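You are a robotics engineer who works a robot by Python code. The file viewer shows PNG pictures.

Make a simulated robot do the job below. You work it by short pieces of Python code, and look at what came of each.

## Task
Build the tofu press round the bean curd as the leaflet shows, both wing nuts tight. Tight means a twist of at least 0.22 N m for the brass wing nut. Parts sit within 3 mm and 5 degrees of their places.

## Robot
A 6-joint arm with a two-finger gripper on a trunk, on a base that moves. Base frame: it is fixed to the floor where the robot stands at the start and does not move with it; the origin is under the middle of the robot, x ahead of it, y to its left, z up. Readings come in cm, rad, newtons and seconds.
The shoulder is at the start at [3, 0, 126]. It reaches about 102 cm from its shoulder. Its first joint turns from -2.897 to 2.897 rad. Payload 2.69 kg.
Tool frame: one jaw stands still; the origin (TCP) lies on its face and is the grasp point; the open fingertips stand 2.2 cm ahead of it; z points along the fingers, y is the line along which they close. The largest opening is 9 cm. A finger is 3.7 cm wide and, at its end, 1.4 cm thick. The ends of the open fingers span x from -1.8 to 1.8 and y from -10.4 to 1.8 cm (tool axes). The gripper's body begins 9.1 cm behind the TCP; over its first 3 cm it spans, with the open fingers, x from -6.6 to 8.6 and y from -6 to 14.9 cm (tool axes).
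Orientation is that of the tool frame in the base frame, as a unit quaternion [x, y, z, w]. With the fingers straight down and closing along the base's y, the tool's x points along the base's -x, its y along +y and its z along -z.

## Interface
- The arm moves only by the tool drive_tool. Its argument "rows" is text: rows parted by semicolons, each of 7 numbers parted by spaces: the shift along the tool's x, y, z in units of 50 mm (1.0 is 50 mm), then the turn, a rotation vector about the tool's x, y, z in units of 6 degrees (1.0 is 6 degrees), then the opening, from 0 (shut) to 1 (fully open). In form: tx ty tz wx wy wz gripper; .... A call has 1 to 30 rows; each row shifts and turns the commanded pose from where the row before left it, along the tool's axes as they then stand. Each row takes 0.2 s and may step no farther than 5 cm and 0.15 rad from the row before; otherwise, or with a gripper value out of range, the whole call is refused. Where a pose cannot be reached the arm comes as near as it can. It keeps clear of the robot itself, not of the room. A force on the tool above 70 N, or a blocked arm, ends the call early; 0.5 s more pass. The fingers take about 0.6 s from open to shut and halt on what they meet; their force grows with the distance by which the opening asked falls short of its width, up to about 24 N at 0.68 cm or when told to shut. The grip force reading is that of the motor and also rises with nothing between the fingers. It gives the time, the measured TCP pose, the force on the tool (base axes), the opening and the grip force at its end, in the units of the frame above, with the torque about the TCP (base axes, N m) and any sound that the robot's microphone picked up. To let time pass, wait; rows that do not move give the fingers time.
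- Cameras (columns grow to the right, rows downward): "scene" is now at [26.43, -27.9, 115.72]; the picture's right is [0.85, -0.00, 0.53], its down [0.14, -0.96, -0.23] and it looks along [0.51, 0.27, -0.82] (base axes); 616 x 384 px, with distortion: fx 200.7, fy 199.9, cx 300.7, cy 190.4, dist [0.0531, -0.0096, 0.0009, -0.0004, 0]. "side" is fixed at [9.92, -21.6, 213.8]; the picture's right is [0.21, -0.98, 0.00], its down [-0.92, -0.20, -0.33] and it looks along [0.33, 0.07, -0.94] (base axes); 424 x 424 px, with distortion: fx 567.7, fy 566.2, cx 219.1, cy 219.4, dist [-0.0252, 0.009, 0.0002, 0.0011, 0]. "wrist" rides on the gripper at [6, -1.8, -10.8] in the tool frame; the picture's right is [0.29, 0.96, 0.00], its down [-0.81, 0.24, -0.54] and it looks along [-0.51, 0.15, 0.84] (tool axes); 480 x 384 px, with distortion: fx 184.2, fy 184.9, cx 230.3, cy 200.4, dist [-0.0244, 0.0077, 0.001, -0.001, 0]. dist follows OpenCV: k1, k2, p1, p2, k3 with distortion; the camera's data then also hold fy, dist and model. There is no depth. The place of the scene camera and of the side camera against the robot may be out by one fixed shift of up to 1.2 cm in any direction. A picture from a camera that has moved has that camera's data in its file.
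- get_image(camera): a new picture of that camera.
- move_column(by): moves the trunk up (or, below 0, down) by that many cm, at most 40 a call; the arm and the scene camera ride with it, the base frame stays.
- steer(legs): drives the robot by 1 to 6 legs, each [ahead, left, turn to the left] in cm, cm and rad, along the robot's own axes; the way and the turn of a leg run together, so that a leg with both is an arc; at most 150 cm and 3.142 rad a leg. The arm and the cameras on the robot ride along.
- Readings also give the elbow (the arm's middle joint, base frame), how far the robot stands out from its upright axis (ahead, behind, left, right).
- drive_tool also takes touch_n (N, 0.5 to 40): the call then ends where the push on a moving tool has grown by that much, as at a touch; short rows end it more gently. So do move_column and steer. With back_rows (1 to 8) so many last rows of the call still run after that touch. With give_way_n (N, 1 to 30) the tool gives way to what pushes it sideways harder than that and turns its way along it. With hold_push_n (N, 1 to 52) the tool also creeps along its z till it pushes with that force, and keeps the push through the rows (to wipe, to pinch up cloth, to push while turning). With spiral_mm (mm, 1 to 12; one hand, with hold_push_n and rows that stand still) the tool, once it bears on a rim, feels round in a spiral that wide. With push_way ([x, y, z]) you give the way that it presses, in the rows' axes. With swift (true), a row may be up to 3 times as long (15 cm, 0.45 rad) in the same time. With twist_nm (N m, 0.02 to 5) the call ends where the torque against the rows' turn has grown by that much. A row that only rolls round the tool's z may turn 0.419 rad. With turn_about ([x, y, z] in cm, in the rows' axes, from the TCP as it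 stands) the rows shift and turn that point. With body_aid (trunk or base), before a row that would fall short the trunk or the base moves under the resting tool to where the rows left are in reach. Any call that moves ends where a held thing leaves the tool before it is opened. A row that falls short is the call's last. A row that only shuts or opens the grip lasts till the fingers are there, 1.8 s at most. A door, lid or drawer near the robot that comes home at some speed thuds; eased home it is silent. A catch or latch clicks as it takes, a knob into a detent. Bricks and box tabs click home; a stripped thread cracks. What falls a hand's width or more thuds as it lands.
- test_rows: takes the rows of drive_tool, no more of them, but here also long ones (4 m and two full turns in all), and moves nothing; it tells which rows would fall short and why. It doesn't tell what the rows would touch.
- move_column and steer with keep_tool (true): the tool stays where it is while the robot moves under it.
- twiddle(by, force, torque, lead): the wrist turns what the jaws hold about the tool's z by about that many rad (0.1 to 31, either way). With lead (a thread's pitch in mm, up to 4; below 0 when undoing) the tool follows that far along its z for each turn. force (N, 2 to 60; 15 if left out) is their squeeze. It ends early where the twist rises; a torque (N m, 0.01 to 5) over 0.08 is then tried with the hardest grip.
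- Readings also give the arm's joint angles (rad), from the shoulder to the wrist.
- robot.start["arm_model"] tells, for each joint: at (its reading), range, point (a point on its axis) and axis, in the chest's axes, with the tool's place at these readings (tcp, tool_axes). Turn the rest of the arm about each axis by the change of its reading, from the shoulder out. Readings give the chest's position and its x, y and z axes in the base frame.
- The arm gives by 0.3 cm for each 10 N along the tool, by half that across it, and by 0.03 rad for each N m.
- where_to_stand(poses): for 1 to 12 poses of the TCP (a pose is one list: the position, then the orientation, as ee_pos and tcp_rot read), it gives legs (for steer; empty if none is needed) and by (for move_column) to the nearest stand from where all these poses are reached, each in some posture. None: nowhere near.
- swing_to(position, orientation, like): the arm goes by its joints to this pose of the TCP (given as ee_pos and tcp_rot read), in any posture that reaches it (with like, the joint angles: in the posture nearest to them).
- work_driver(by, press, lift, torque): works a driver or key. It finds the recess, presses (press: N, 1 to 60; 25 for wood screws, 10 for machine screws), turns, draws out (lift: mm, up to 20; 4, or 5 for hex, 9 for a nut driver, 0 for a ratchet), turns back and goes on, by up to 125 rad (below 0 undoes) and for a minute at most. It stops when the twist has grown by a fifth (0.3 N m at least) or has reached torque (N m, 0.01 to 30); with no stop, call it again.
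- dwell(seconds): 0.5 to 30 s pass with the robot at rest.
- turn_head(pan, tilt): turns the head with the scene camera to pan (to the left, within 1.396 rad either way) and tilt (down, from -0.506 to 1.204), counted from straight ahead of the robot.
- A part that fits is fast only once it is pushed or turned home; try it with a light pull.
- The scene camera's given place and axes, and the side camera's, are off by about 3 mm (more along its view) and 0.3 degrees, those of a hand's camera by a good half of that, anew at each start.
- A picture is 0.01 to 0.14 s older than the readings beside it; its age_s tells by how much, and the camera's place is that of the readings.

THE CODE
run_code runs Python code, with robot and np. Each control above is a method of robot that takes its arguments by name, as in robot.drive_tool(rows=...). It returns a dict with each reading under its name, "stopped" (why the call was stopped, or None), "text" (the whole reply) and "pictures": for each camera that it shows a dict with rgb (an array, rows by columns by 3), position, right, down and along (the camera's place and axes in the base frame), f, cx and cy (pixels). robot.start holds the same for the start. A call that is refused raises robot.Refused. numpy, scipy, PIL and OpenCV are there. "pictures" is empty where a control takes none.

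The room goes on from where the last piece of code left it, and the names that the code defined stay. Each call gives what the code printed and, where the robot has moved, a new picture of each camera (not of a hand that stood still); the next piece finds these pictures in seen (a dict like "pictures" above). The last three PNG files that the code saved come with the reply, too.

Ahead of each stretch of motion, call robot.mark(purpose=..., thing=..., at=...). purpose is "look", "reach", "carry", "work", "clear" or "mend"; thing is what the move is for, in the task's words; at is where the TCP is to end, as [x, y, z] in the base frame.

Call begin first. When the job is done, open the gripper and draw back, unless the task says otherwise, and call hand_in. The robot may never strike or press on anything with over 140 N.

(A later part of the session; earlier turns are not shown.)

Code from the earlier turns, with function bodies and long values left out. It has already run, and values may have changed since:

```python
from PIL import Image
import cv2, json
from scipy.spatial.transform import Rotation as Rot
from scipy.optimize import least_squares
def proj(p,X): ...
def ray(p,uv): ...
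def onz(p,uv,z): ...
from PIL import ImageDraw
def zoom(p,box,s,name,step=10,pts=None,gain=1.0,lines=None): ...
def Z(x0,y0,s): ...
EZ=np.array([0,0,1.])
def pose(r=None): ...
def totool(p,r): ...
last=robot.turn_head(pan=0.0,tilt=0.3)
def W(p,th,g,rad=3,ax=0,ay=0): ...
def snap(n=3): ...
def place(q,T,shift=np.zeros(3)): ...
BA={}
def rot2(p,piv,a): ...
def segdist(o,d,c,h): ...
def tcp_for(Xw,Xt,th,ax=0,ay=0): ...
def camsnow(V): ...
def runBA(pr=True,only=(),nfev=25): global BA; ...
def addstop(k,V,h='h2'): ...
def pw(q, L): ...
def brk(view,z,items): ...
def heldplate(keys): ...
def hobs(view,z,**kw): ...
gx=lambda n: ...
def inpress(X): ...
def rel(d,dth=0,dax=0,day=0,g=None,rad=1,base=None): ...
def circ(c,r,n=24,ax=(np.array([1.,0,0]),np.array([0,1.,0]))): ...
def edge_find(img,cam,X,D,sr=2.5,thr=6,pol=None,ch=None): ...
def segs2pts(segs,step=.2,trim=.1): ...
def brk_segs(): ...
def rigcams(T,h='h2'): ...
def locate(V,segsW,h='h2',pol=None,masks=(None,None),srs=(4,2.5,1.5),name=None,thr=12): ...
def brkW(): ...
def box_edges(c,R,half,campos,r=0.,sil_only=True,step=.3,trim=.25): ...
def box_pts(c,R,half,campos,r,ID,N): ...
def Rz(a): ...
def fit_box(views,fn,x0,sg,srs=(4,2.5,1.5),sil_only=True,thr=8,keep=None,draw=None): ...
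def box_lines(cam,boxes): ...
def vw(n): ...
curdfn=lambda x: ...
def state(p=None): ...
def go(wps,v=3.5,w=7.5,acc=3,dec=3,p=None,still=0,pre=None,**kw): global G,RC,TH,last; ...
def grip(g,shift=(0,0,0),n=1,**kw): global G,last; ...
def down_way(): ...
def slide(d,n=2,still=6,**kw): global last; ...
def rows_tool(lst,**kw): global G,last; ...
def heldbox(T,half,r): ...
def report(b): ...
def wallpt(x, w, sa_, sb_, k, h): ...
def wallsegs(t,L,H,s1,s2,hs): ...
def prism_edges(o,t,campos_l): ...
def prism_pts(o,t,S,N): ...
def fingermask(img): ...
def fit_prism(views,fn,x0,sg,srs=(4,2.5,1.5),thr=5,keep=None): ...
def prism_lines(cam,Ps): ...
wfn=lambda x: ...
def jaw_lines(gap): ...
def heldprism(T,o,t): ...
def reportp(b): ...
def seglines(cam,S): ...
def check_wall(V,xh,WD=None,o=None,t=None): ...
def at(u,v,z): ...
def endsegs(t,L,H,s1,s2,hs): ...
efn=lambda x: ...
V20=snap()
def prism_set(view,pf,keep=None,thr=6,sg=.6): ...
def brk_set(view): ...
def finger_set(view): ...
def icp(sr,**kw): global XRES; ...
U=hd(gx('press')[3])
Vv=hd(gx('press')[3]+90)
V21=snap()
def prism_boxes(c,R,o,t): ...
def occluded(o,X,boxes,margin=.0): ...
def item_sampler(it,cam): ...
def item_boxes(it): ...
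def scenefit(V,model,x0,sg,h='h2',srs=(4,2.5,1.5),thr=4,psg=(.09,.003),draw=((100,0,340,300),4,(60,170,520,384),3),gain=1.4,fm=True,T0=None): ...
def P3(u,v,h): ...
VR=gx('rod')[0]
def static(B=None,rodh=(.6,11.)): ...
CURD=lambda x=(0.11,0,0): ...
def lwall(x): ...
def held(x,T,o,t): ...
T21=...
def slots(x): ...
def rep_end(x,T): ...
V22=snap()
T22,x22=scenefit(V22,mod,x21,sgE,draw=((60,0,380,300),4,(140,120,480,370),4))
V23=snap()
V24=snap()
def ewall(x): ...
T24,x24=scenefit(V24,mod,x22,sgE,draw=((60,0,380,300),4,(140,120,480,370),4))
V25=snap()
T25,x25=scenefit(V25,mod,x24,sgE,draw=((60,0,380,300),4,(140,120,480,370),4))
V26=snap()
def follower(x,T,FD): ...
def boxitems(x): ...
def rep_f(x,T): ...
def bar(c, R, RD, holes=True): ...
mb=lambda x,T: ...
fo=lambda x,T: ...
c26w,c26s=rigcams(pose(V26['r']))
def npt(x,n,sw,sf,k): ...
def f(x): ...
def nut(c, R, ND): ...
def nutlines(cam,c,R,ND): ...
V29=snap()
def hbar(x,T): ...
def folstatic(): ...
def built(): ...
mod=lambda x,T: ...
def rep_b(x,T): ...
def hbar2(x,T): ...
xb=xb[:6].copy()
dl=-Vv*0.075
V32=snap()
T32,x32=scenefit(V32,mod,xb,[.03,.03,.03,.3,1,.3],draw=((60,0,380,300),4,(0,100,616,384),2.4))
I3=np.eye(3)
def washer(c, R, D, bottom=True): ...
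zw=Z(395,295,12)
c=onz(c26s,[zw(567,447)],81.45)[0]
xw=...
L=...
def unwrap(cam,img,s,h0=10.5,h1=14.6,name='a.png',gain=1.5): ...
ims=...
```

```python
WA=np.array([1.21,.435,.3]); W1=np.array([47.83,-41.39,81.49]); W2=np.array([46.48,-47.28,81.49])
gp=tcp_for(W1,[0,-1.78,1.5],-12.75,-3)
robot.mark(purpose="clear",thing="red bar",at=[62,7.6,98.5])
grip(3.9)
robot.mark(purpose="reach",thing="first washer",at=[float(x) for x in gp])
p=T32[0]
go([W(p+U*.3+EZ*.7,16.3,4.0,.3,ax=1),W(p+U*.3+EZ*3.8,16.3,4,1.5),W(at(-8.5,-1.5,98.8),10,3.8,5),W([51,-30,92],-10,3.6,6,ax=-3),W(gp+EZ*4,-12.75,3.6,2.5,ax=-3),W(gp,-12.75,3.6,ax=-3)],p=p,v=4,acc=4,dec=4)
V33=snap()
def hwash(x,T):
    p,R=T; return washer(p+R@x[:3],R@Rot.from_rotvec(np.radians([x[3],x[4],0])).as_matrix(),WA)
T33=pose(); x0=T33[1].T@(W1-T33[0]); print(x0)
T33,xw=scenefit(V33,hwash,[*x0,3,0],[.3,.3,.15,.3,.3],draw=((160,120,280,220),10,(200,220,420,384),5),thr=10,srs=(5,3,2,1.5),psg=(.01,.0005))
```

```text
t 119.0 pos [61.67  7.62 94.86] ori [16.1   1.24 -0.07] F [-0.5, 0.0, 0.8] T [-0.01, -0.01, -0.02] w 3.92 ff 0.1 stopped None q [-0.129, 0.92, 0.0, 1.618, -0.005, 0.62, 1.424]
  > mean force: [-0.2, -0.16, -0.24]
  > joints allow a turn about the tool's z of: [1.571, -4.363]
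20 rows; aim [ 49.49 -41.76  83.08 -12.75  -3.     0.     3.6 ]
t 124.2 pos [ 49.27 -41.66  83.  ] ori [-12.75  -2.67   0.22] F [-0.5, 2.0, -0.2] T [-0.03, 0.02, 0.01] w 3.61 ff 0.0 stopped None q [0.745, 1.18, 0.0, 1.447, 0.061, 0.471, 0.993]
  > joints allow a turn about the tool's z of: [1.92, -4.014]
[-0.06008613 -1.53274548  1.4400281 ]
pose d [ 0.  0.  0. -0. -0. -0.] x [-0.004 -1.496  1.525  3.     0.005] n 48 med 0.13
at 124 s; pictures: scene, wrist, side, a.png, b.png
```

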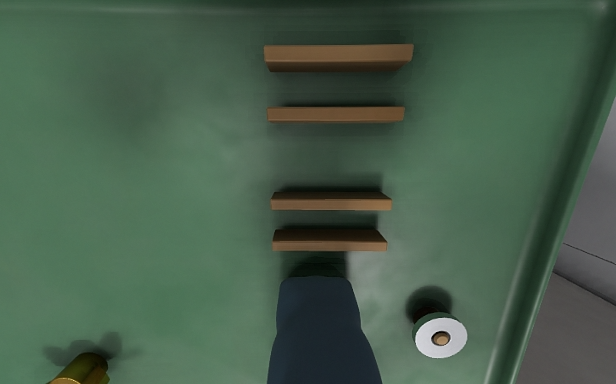

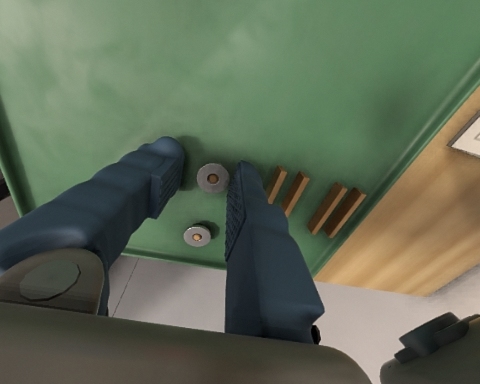

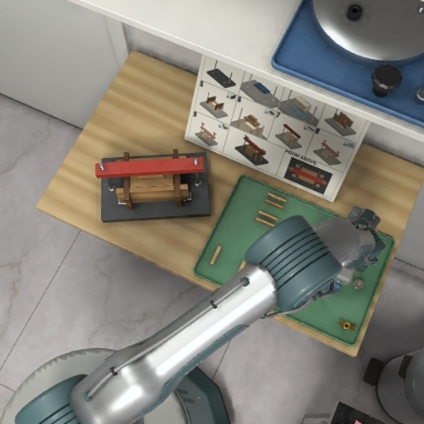

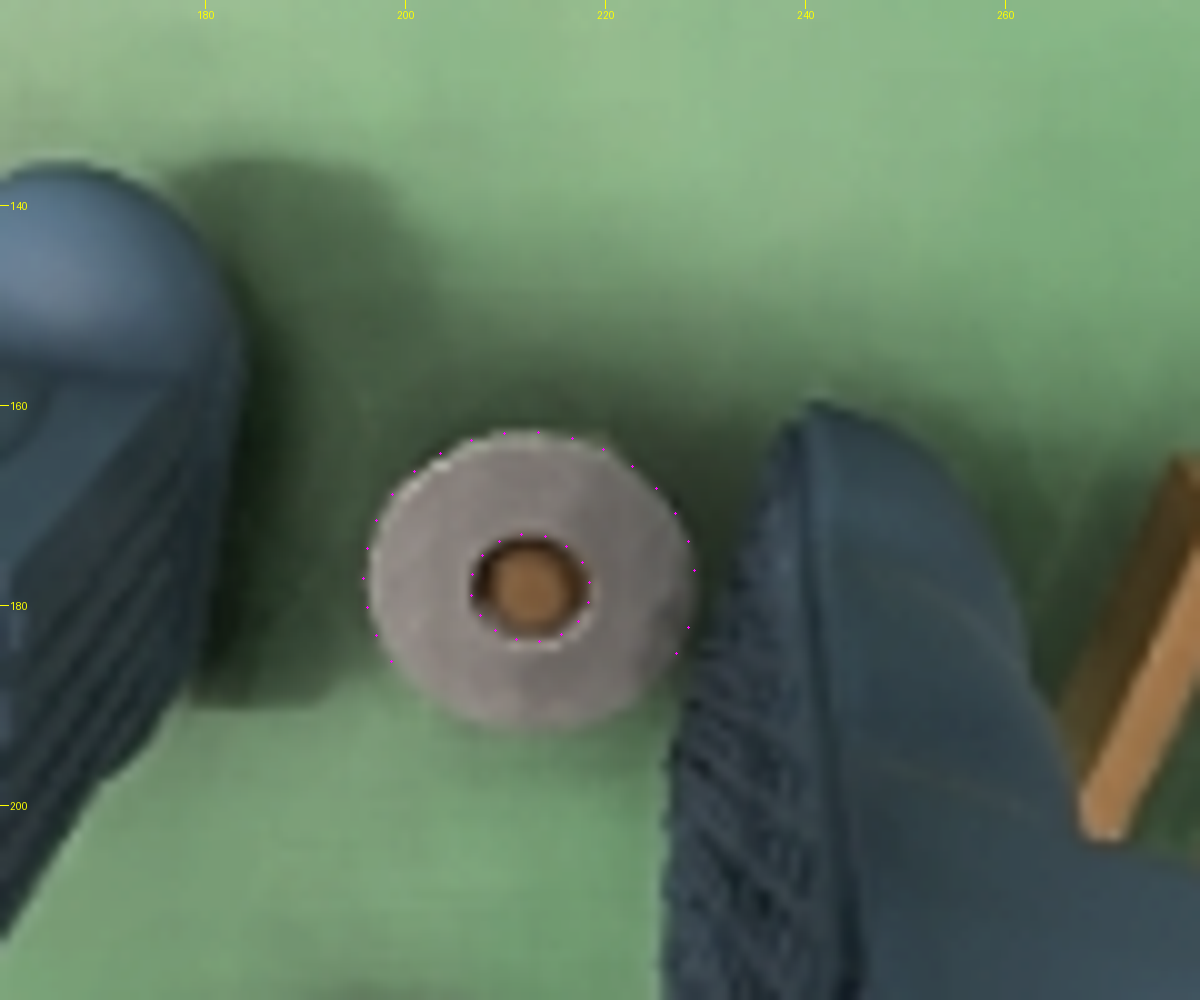

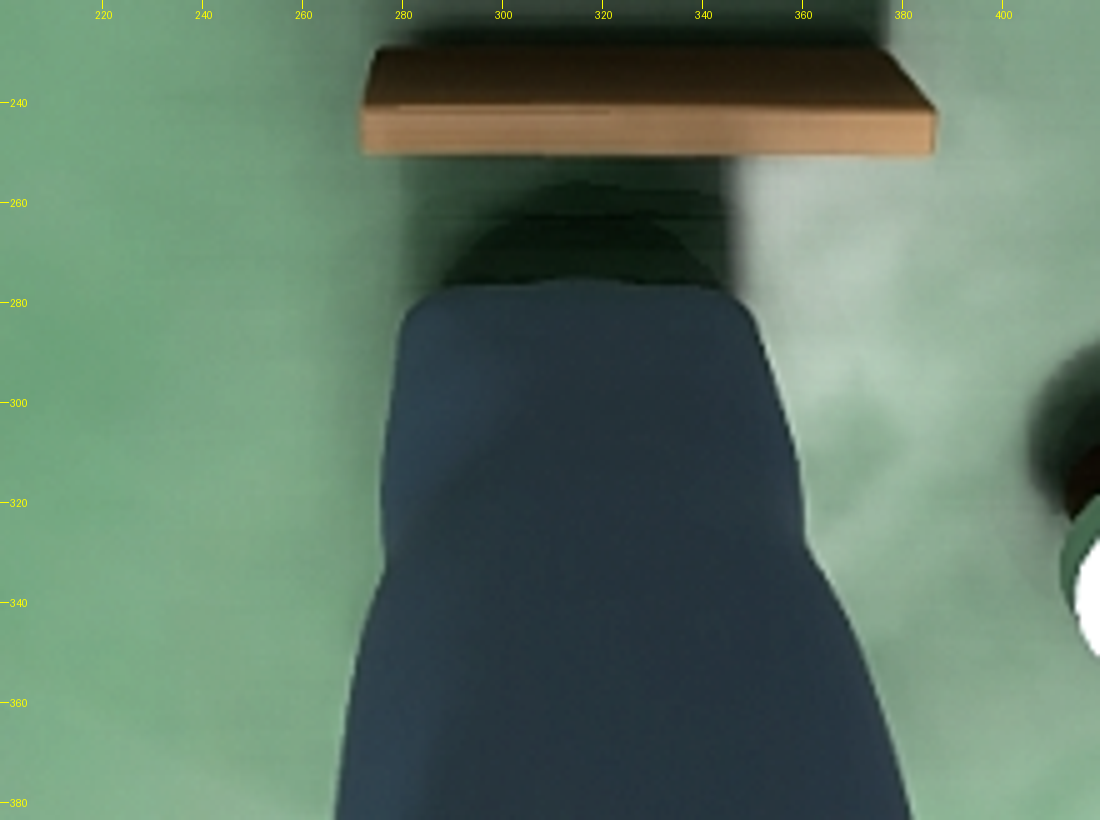

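```python
rows_tool([((0,-.12,.2),3.2),((0,-.1,.1),2.9),((0,0,0),0)])
V34=snap()
T34,xw=scenefit(V34,hwash,[0,-1.27,1.2,3,0],[.3,.1,.2,3,3],draw=((160,120,280,220),10,(200,220,420,384),5),thr=10,srs=(5,3,2,1.5),psg=(.01,.0005))
```

```text
t 125.5 pos [ 49.12 -41.68  82.64] ori [-12.75  -2.86  -0.09] F [0.4, 0.7, -0.4] T [0.0, 0.04, 0.01] w 0.0 ff 18.1 stopped None q [0.745, 1.183, 0.0, 1.452, 0.054, 0.457, 0.998]
  > joints allow a turn about the tool's z of: [1.92, -4.014]
pose d [0. 0. 0. 0. 0. 0.] x [ 0.   -1.27  1.2   3.    0.  ] n 11 med 0.0
at 126 s; pictures: scene, wrist, side, a.png, b.png
```

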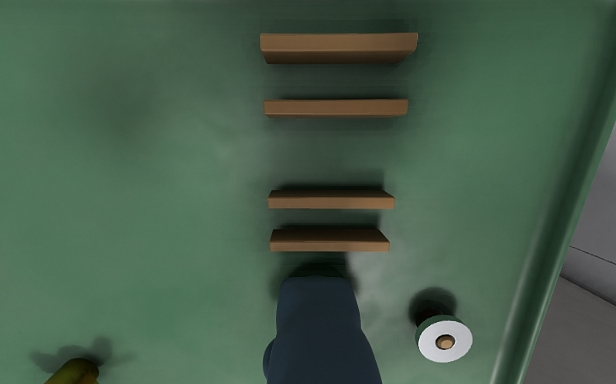

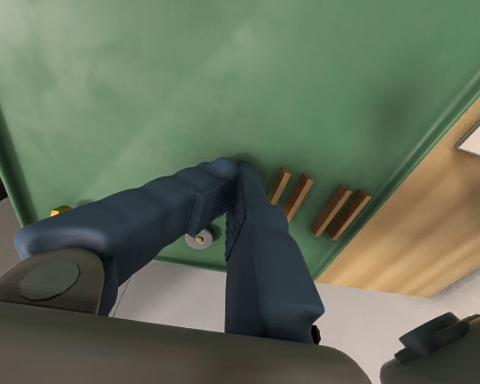

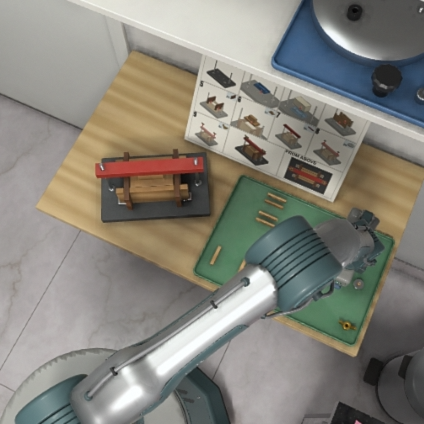

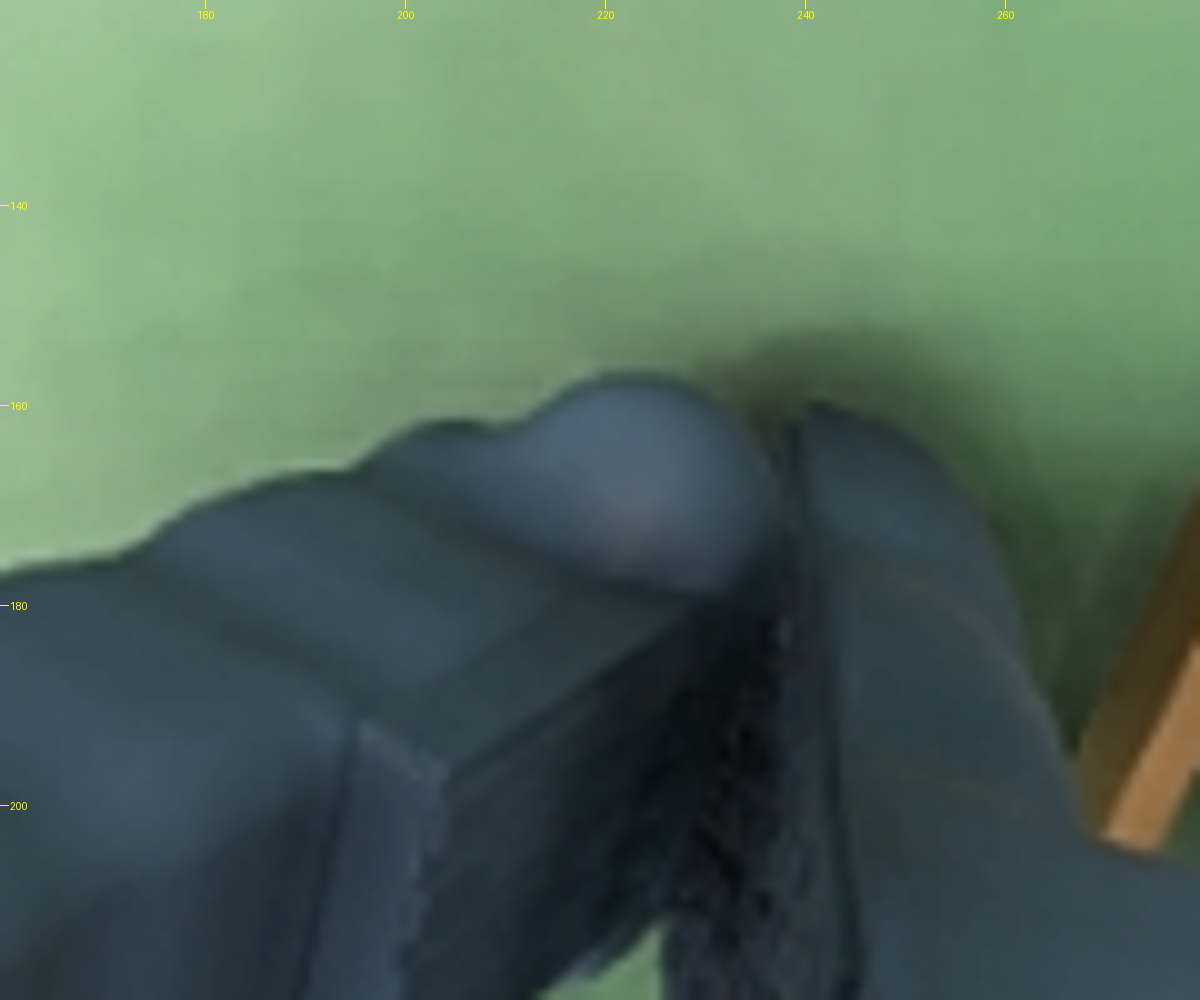

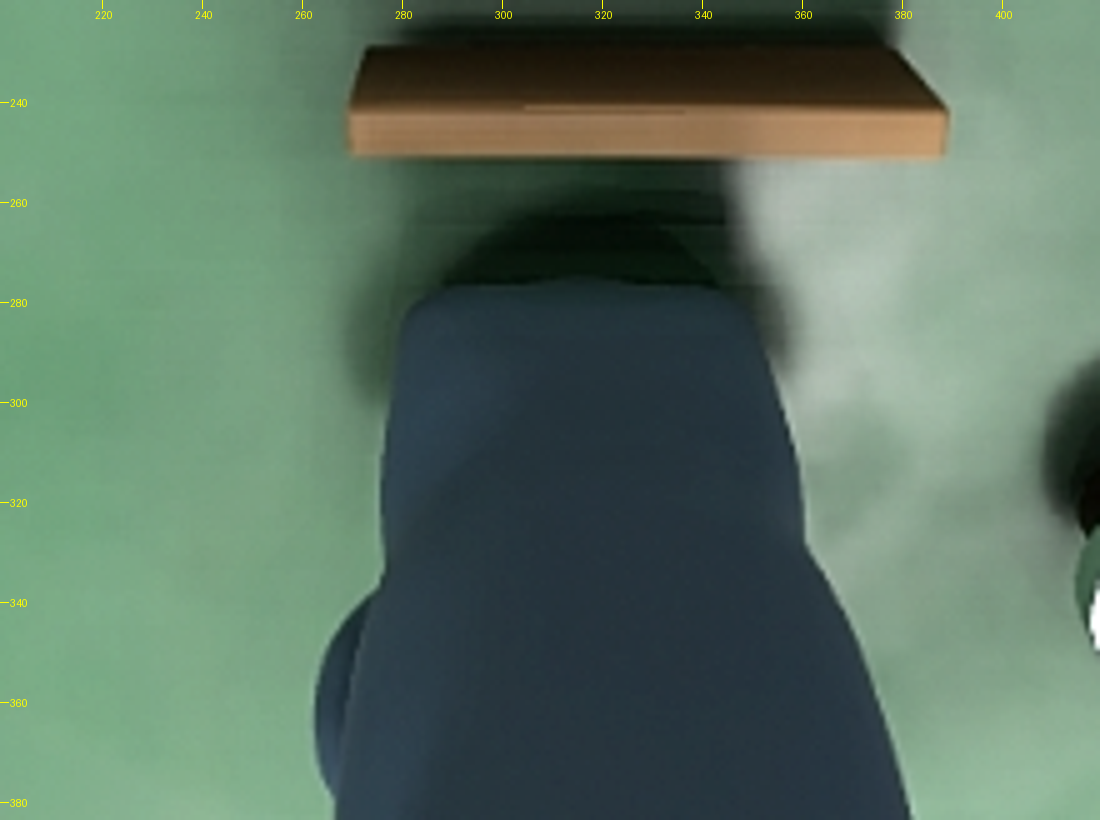

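```python
print(last['text'])
T=pose(); cw,cs=rigcams(T); cwt,cst=totool(cw,last),totool(cs,last)
z_w=Z(160,120,10); z_s=Z(200,220,5)
sw=[z_w(*q) for q in[(530,415),(570,385),(620,371),(680,378),(730,412),(765,465)]]
ss=[z_s(*q) for q in[(372,595),(340,625),(320,670),(314,715),(320,765),(335,800)]]
def dist(o,d,c): v=c-o; return np.linalg.norm(v-d*(v@d))
f=lambda v:[dist(cwt['position'],ray(cwt,q)[0],v[:3])-v[3] for q in sw]+[dist(cst['position'],ray(cst,q)[0],v[:3])-v[3] for q in ss]
s=least_squares(f,[1.14,-1.04,.27,1.04]); print(np.round(s.x,2),np.round(s.fun,3))
L=jaw_lines(0.0)
zoom(V34['wrist'],(150,130,280,270),8,'a.png',gain=2.4,lines=[proj(cw,circ(W1,1.21)),proj(cw,circ(W1,.43))])
zoom(V34['side'],(300,230,390,340),9,'b.png',gain=1.3)
zoom(V34['scene'],(230,250,400,384),7,'c.png',gain=2.2,lines=[proj(cs,circ(W1,1.21))])
```

```text
t: 125.5
ee_pos: [49.12, -41.68, 82.64]
tcp_rot: [0.781, 0.624, 0.015, 0.02]
force: [0.4, 0.7, -0.4]
ft_torque: [0.0, 0.04, 0.01]
grip_width: 0.0
finger_force: 18.1
joint angles: [0.745, 1.183, 0.0, 1.452, 0.054, 0.457, 0.998]
elbow: [31.77, -26.21, 137.67]
joints allow a turn about the tool's z of: [1.92, -4.014]
trunk travel left (down, up): [-32.9, 21.1]
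robot x, y, heading: [-0.08, 0.03, 0.002]
stands out: [60.8, 27.0, 27.0, 48.5]
chest position: [0.37, -0.28, 126.0]
chest axes: [[1.0, 0.0, -0.003], [0.0, 1.0, 0.0024], [0.003, -0.0024, 1.0]]
head pan, tilt: [-0.002, 0.302]
[ 1.42 -1.05  0.15  0.85] [ 0.013 -0.    -0.01  -0.006 -0.011  0.012 -0.02   0.015  0.017  0.007 -0.003 -0.014]
jaw centre -1.039483963679135 0.27678950701578664
at 126 s; pictures: a.png, b.png, c.png
```

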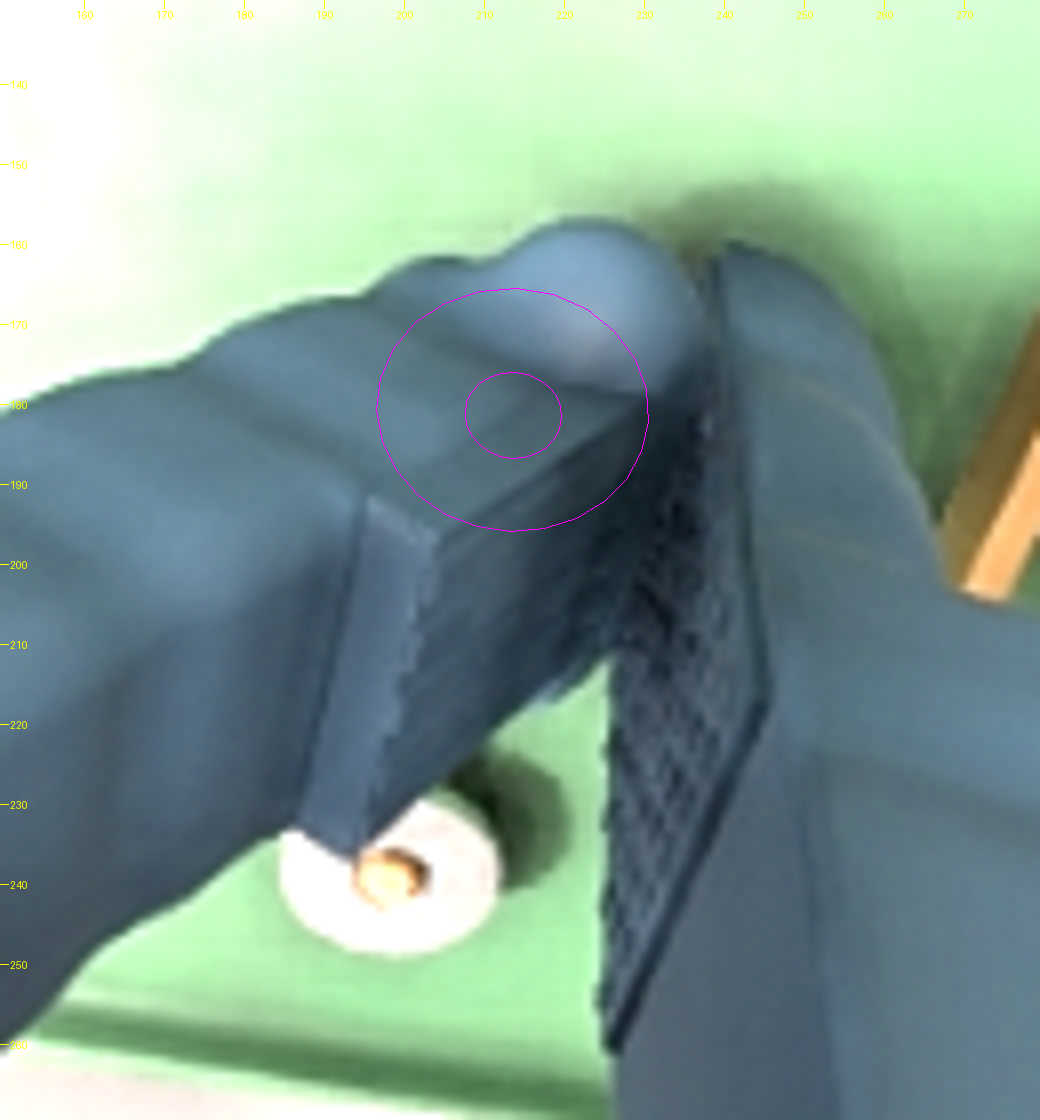

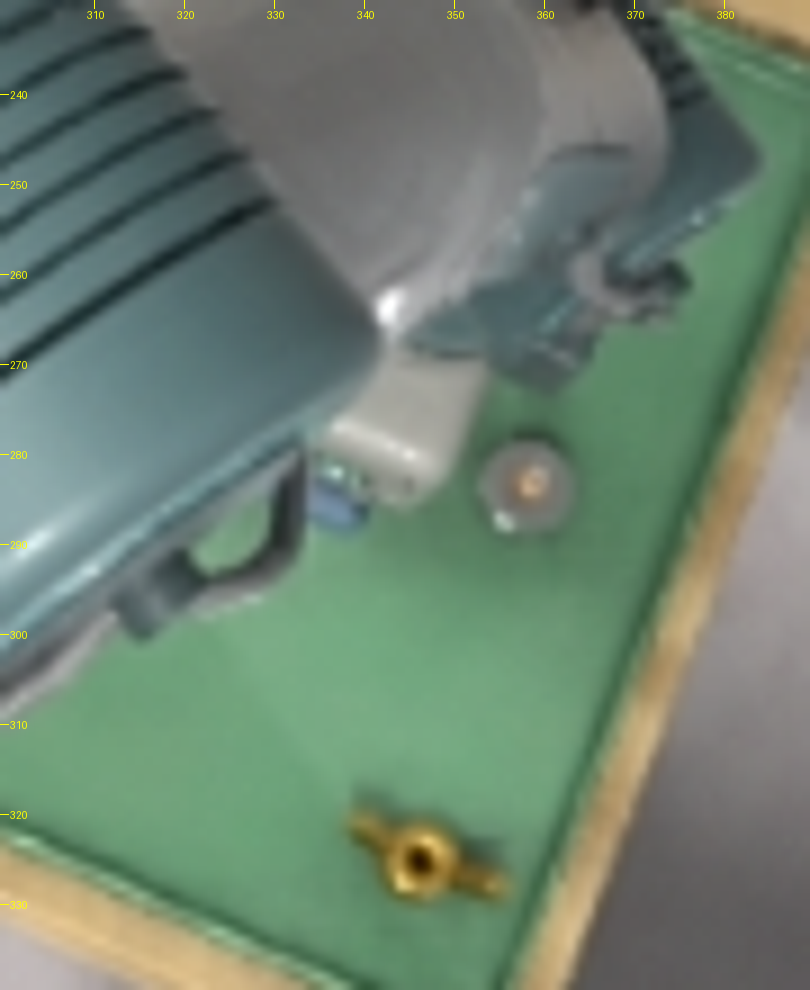

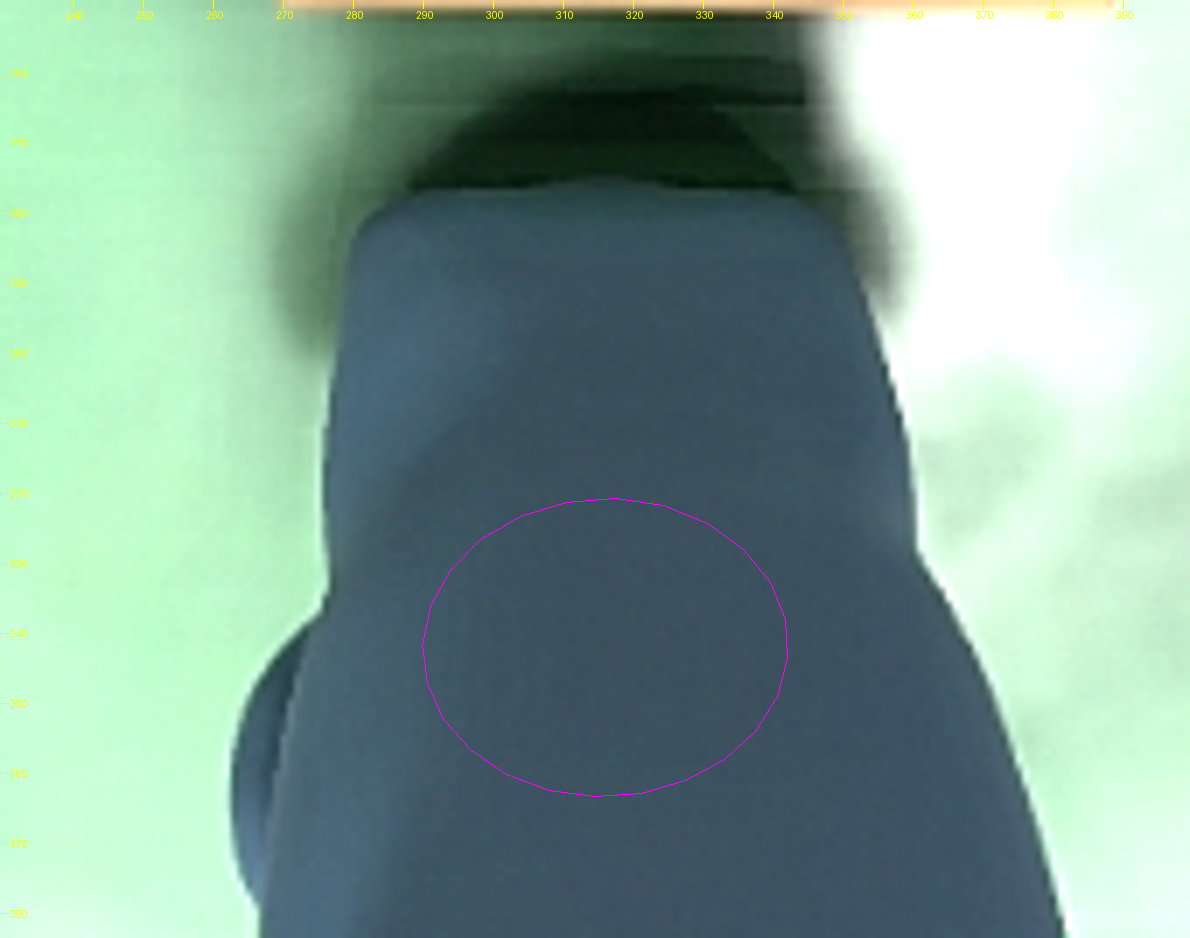

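```python
import inspect
V=snap()
zoom(V['wrist'],(0,0,480,384),2.5,'a.png',step=20,gain=1.3)
zoom(V['scene'],(0,0,616,384),2,'b.png',step=20,gain=1.3)
zoom(V['side'],(0,0,424,424),2.5,'c.png',step=20,gain=1.2)
```

```text
at 126 s; pictures: a.png, b.png, c.png
```

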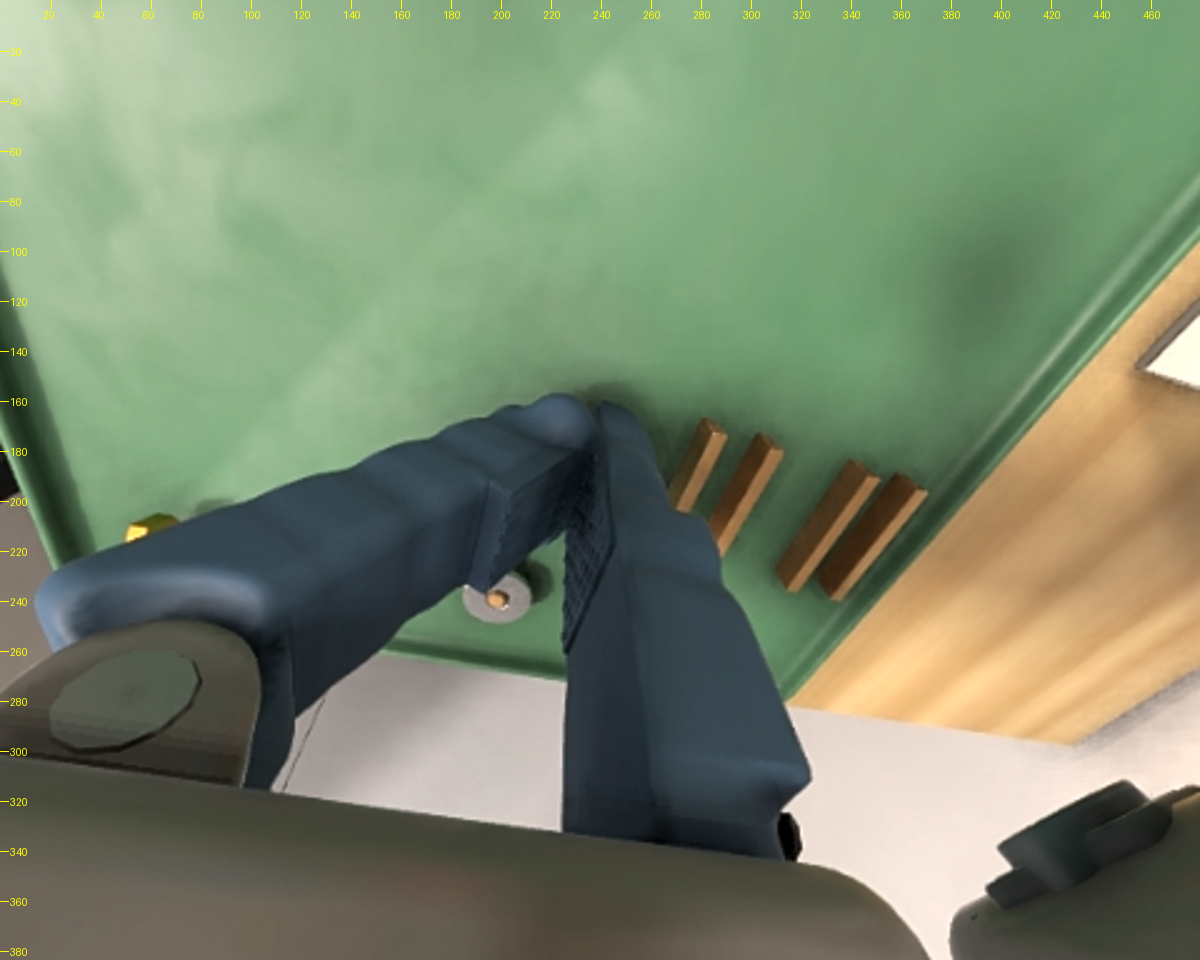

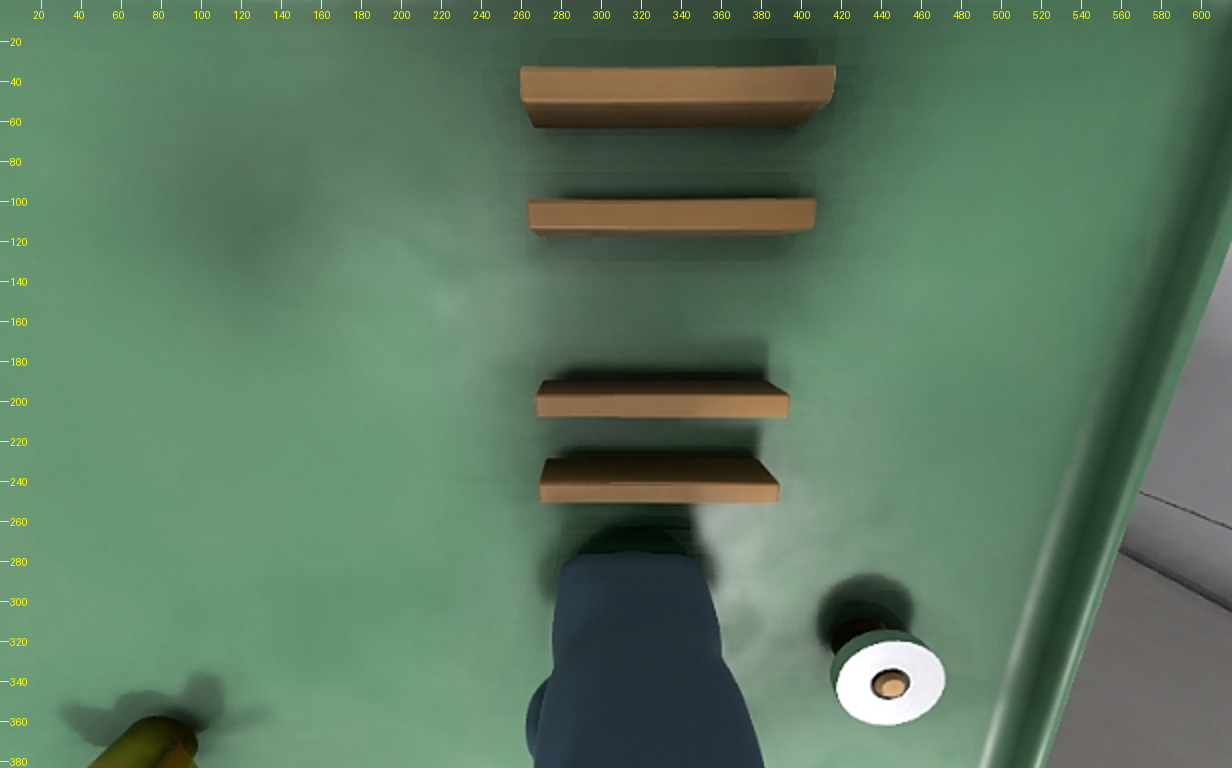

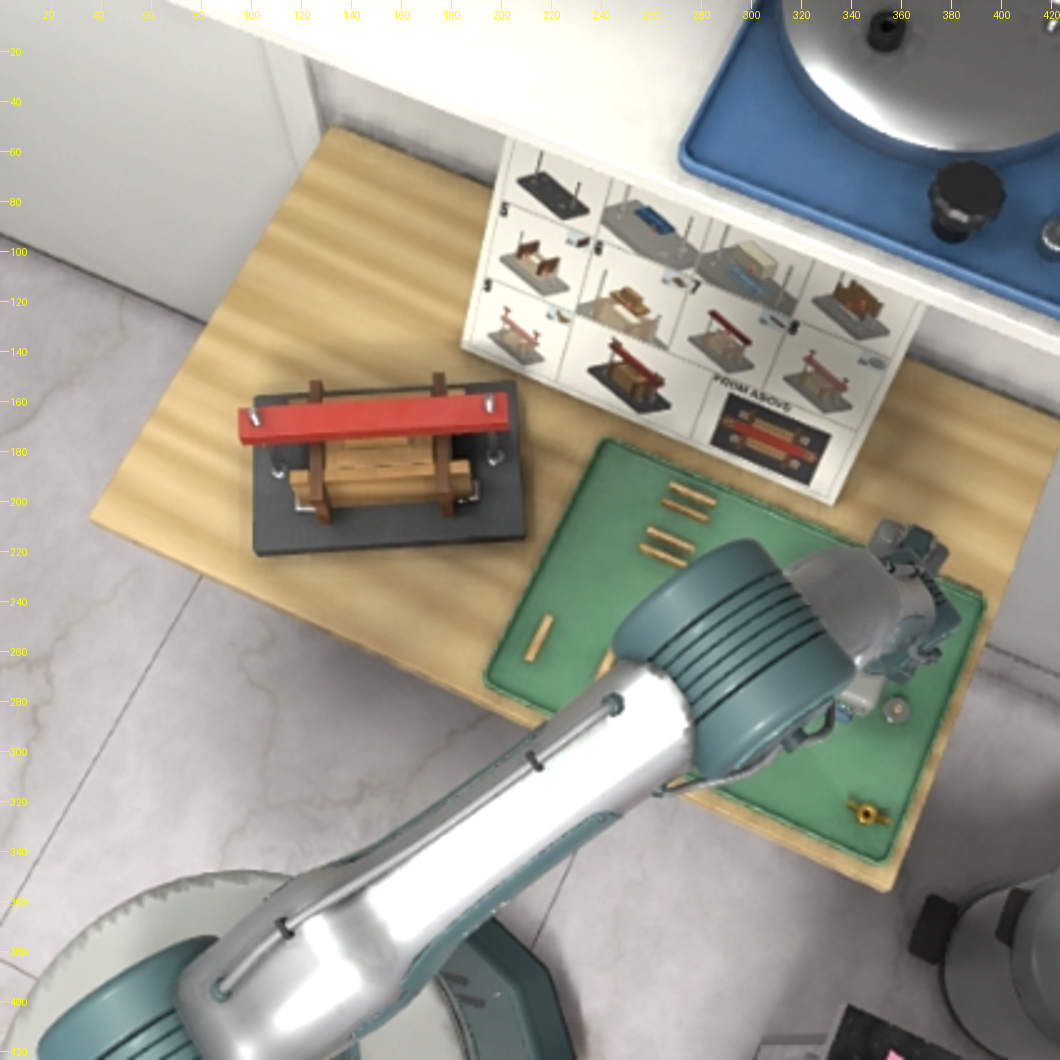

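```python
T=pose()
cw,cs=rigcams(T)
c1=np.array([47.83,-41.39,81.49])
L=[proj(cw,circ(c1,1.21,32)),proj(cw,circ(c1,.435,32))]
zoom(V['wrist'],(170,130,290,260),9,'a.png',gain=2.0,lines=L)
zoom(V['wrist'],(170,130,290,260),9,'b.png',gain=2.0)
print(T[1].T@(c1-T[0]))
```

```text
[-0.00018739 -1.37799878  1.08250604]
at 126 s; pictures: a.png, b.png
```

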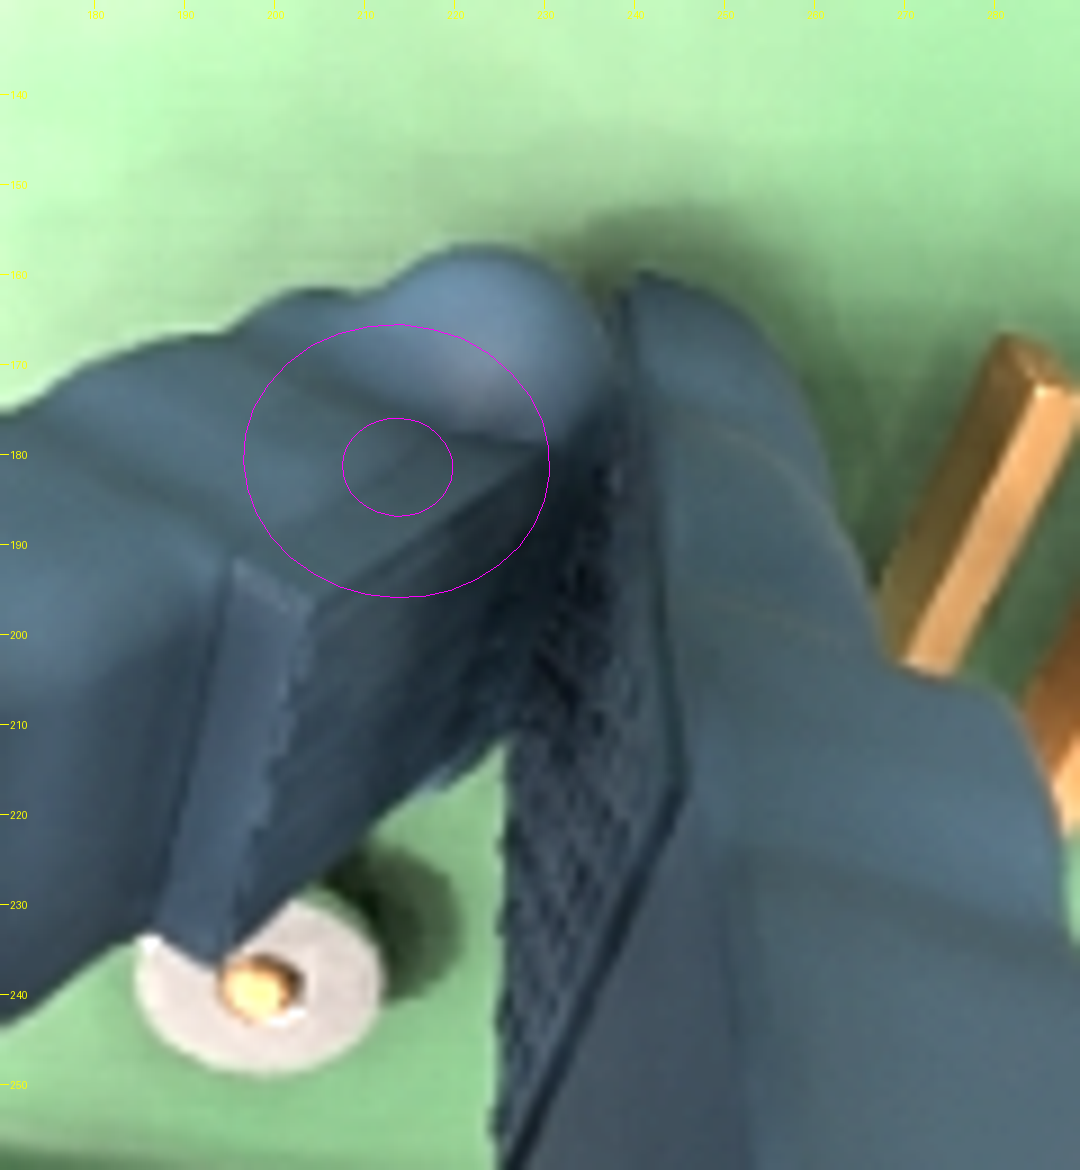

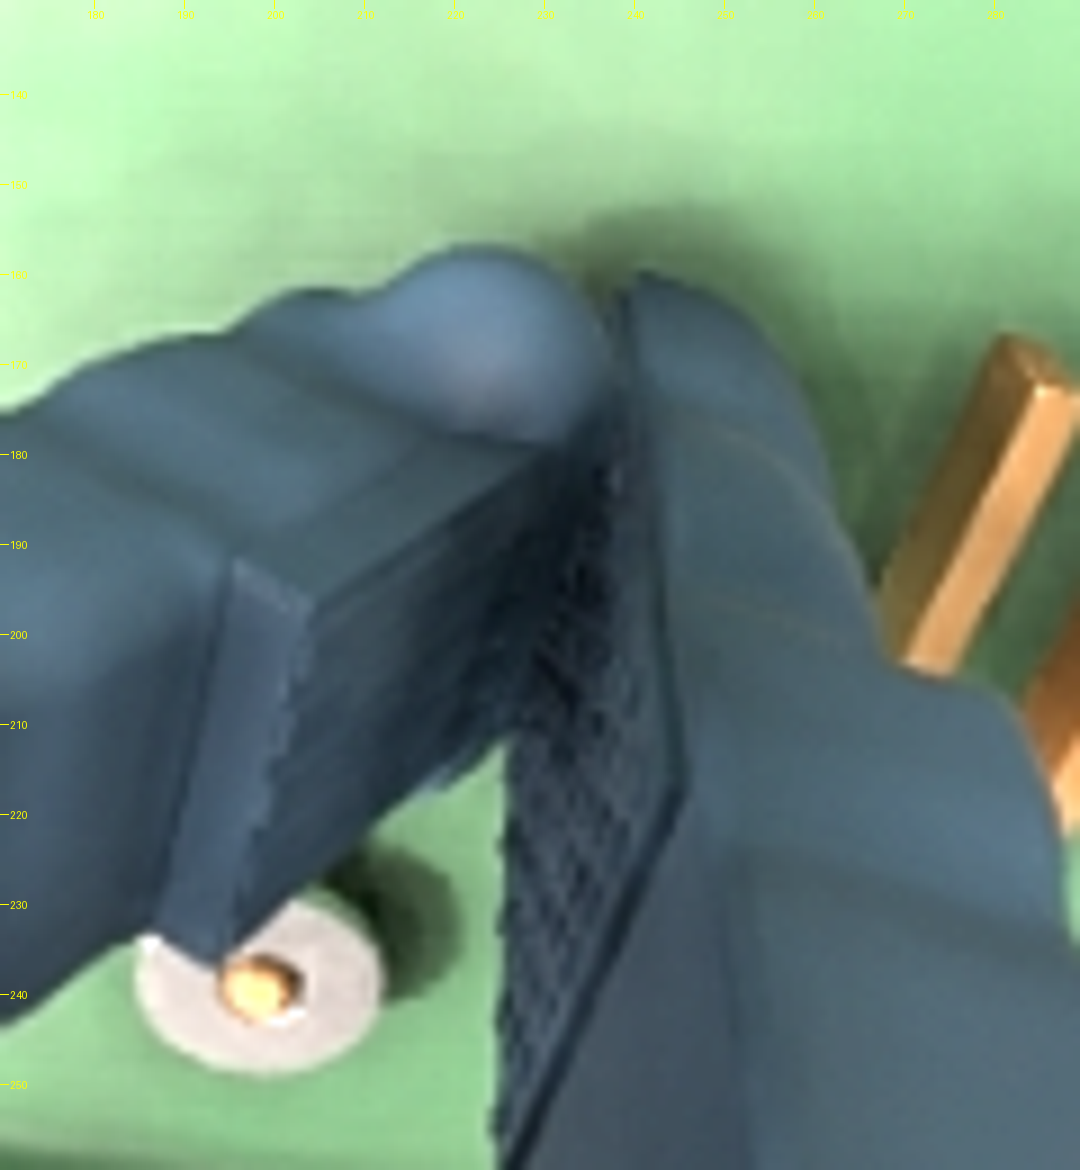

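```python
robot.mark(purpose="mend",thing="first washer",at=[49.12,-41.68,84.6])
r=go([rel(EZ*2.0)],v=1.0,acc=2,dec=2)
V=snap()
T=pose(); cw,cs=rigcams(T)
L=[proj(cw,circ(c1,1.21,32)),proj(cw,circ(c1,.435,32))]
zoom(V['wrist'],(170,110,290,240),8,'a.png',gain=1.8,lines=L)
L=[proj(cs,circ(c1,1.21,32)),proj(cs,circ(c1,.435,32))]
zoom(V['scene'],(200,200,480,384),4,'b.png',gain=1.8,lines=L)
```

```text
4 rows; aim [ 49.12 -41.68  84.64 -12.75  -3.    -0.     0.  ]
t 126.6 pos [ 48.99 -41.75  84.71] ori [-12.75  -2.95  -0.16] F [0.7, 0.4, 0.1] T [-0.01, -0.05, -0.04] w 0.0 ff 17.6 stopped None q [0.745, 1.141, 0.0, 1.478, 0.052, 0.473, 1.002]
  > joints allow a turn about the tool's z of: [1.92, -4.014]
at 127 s; pictures: scene, wrist, side, a.png, b.png
```

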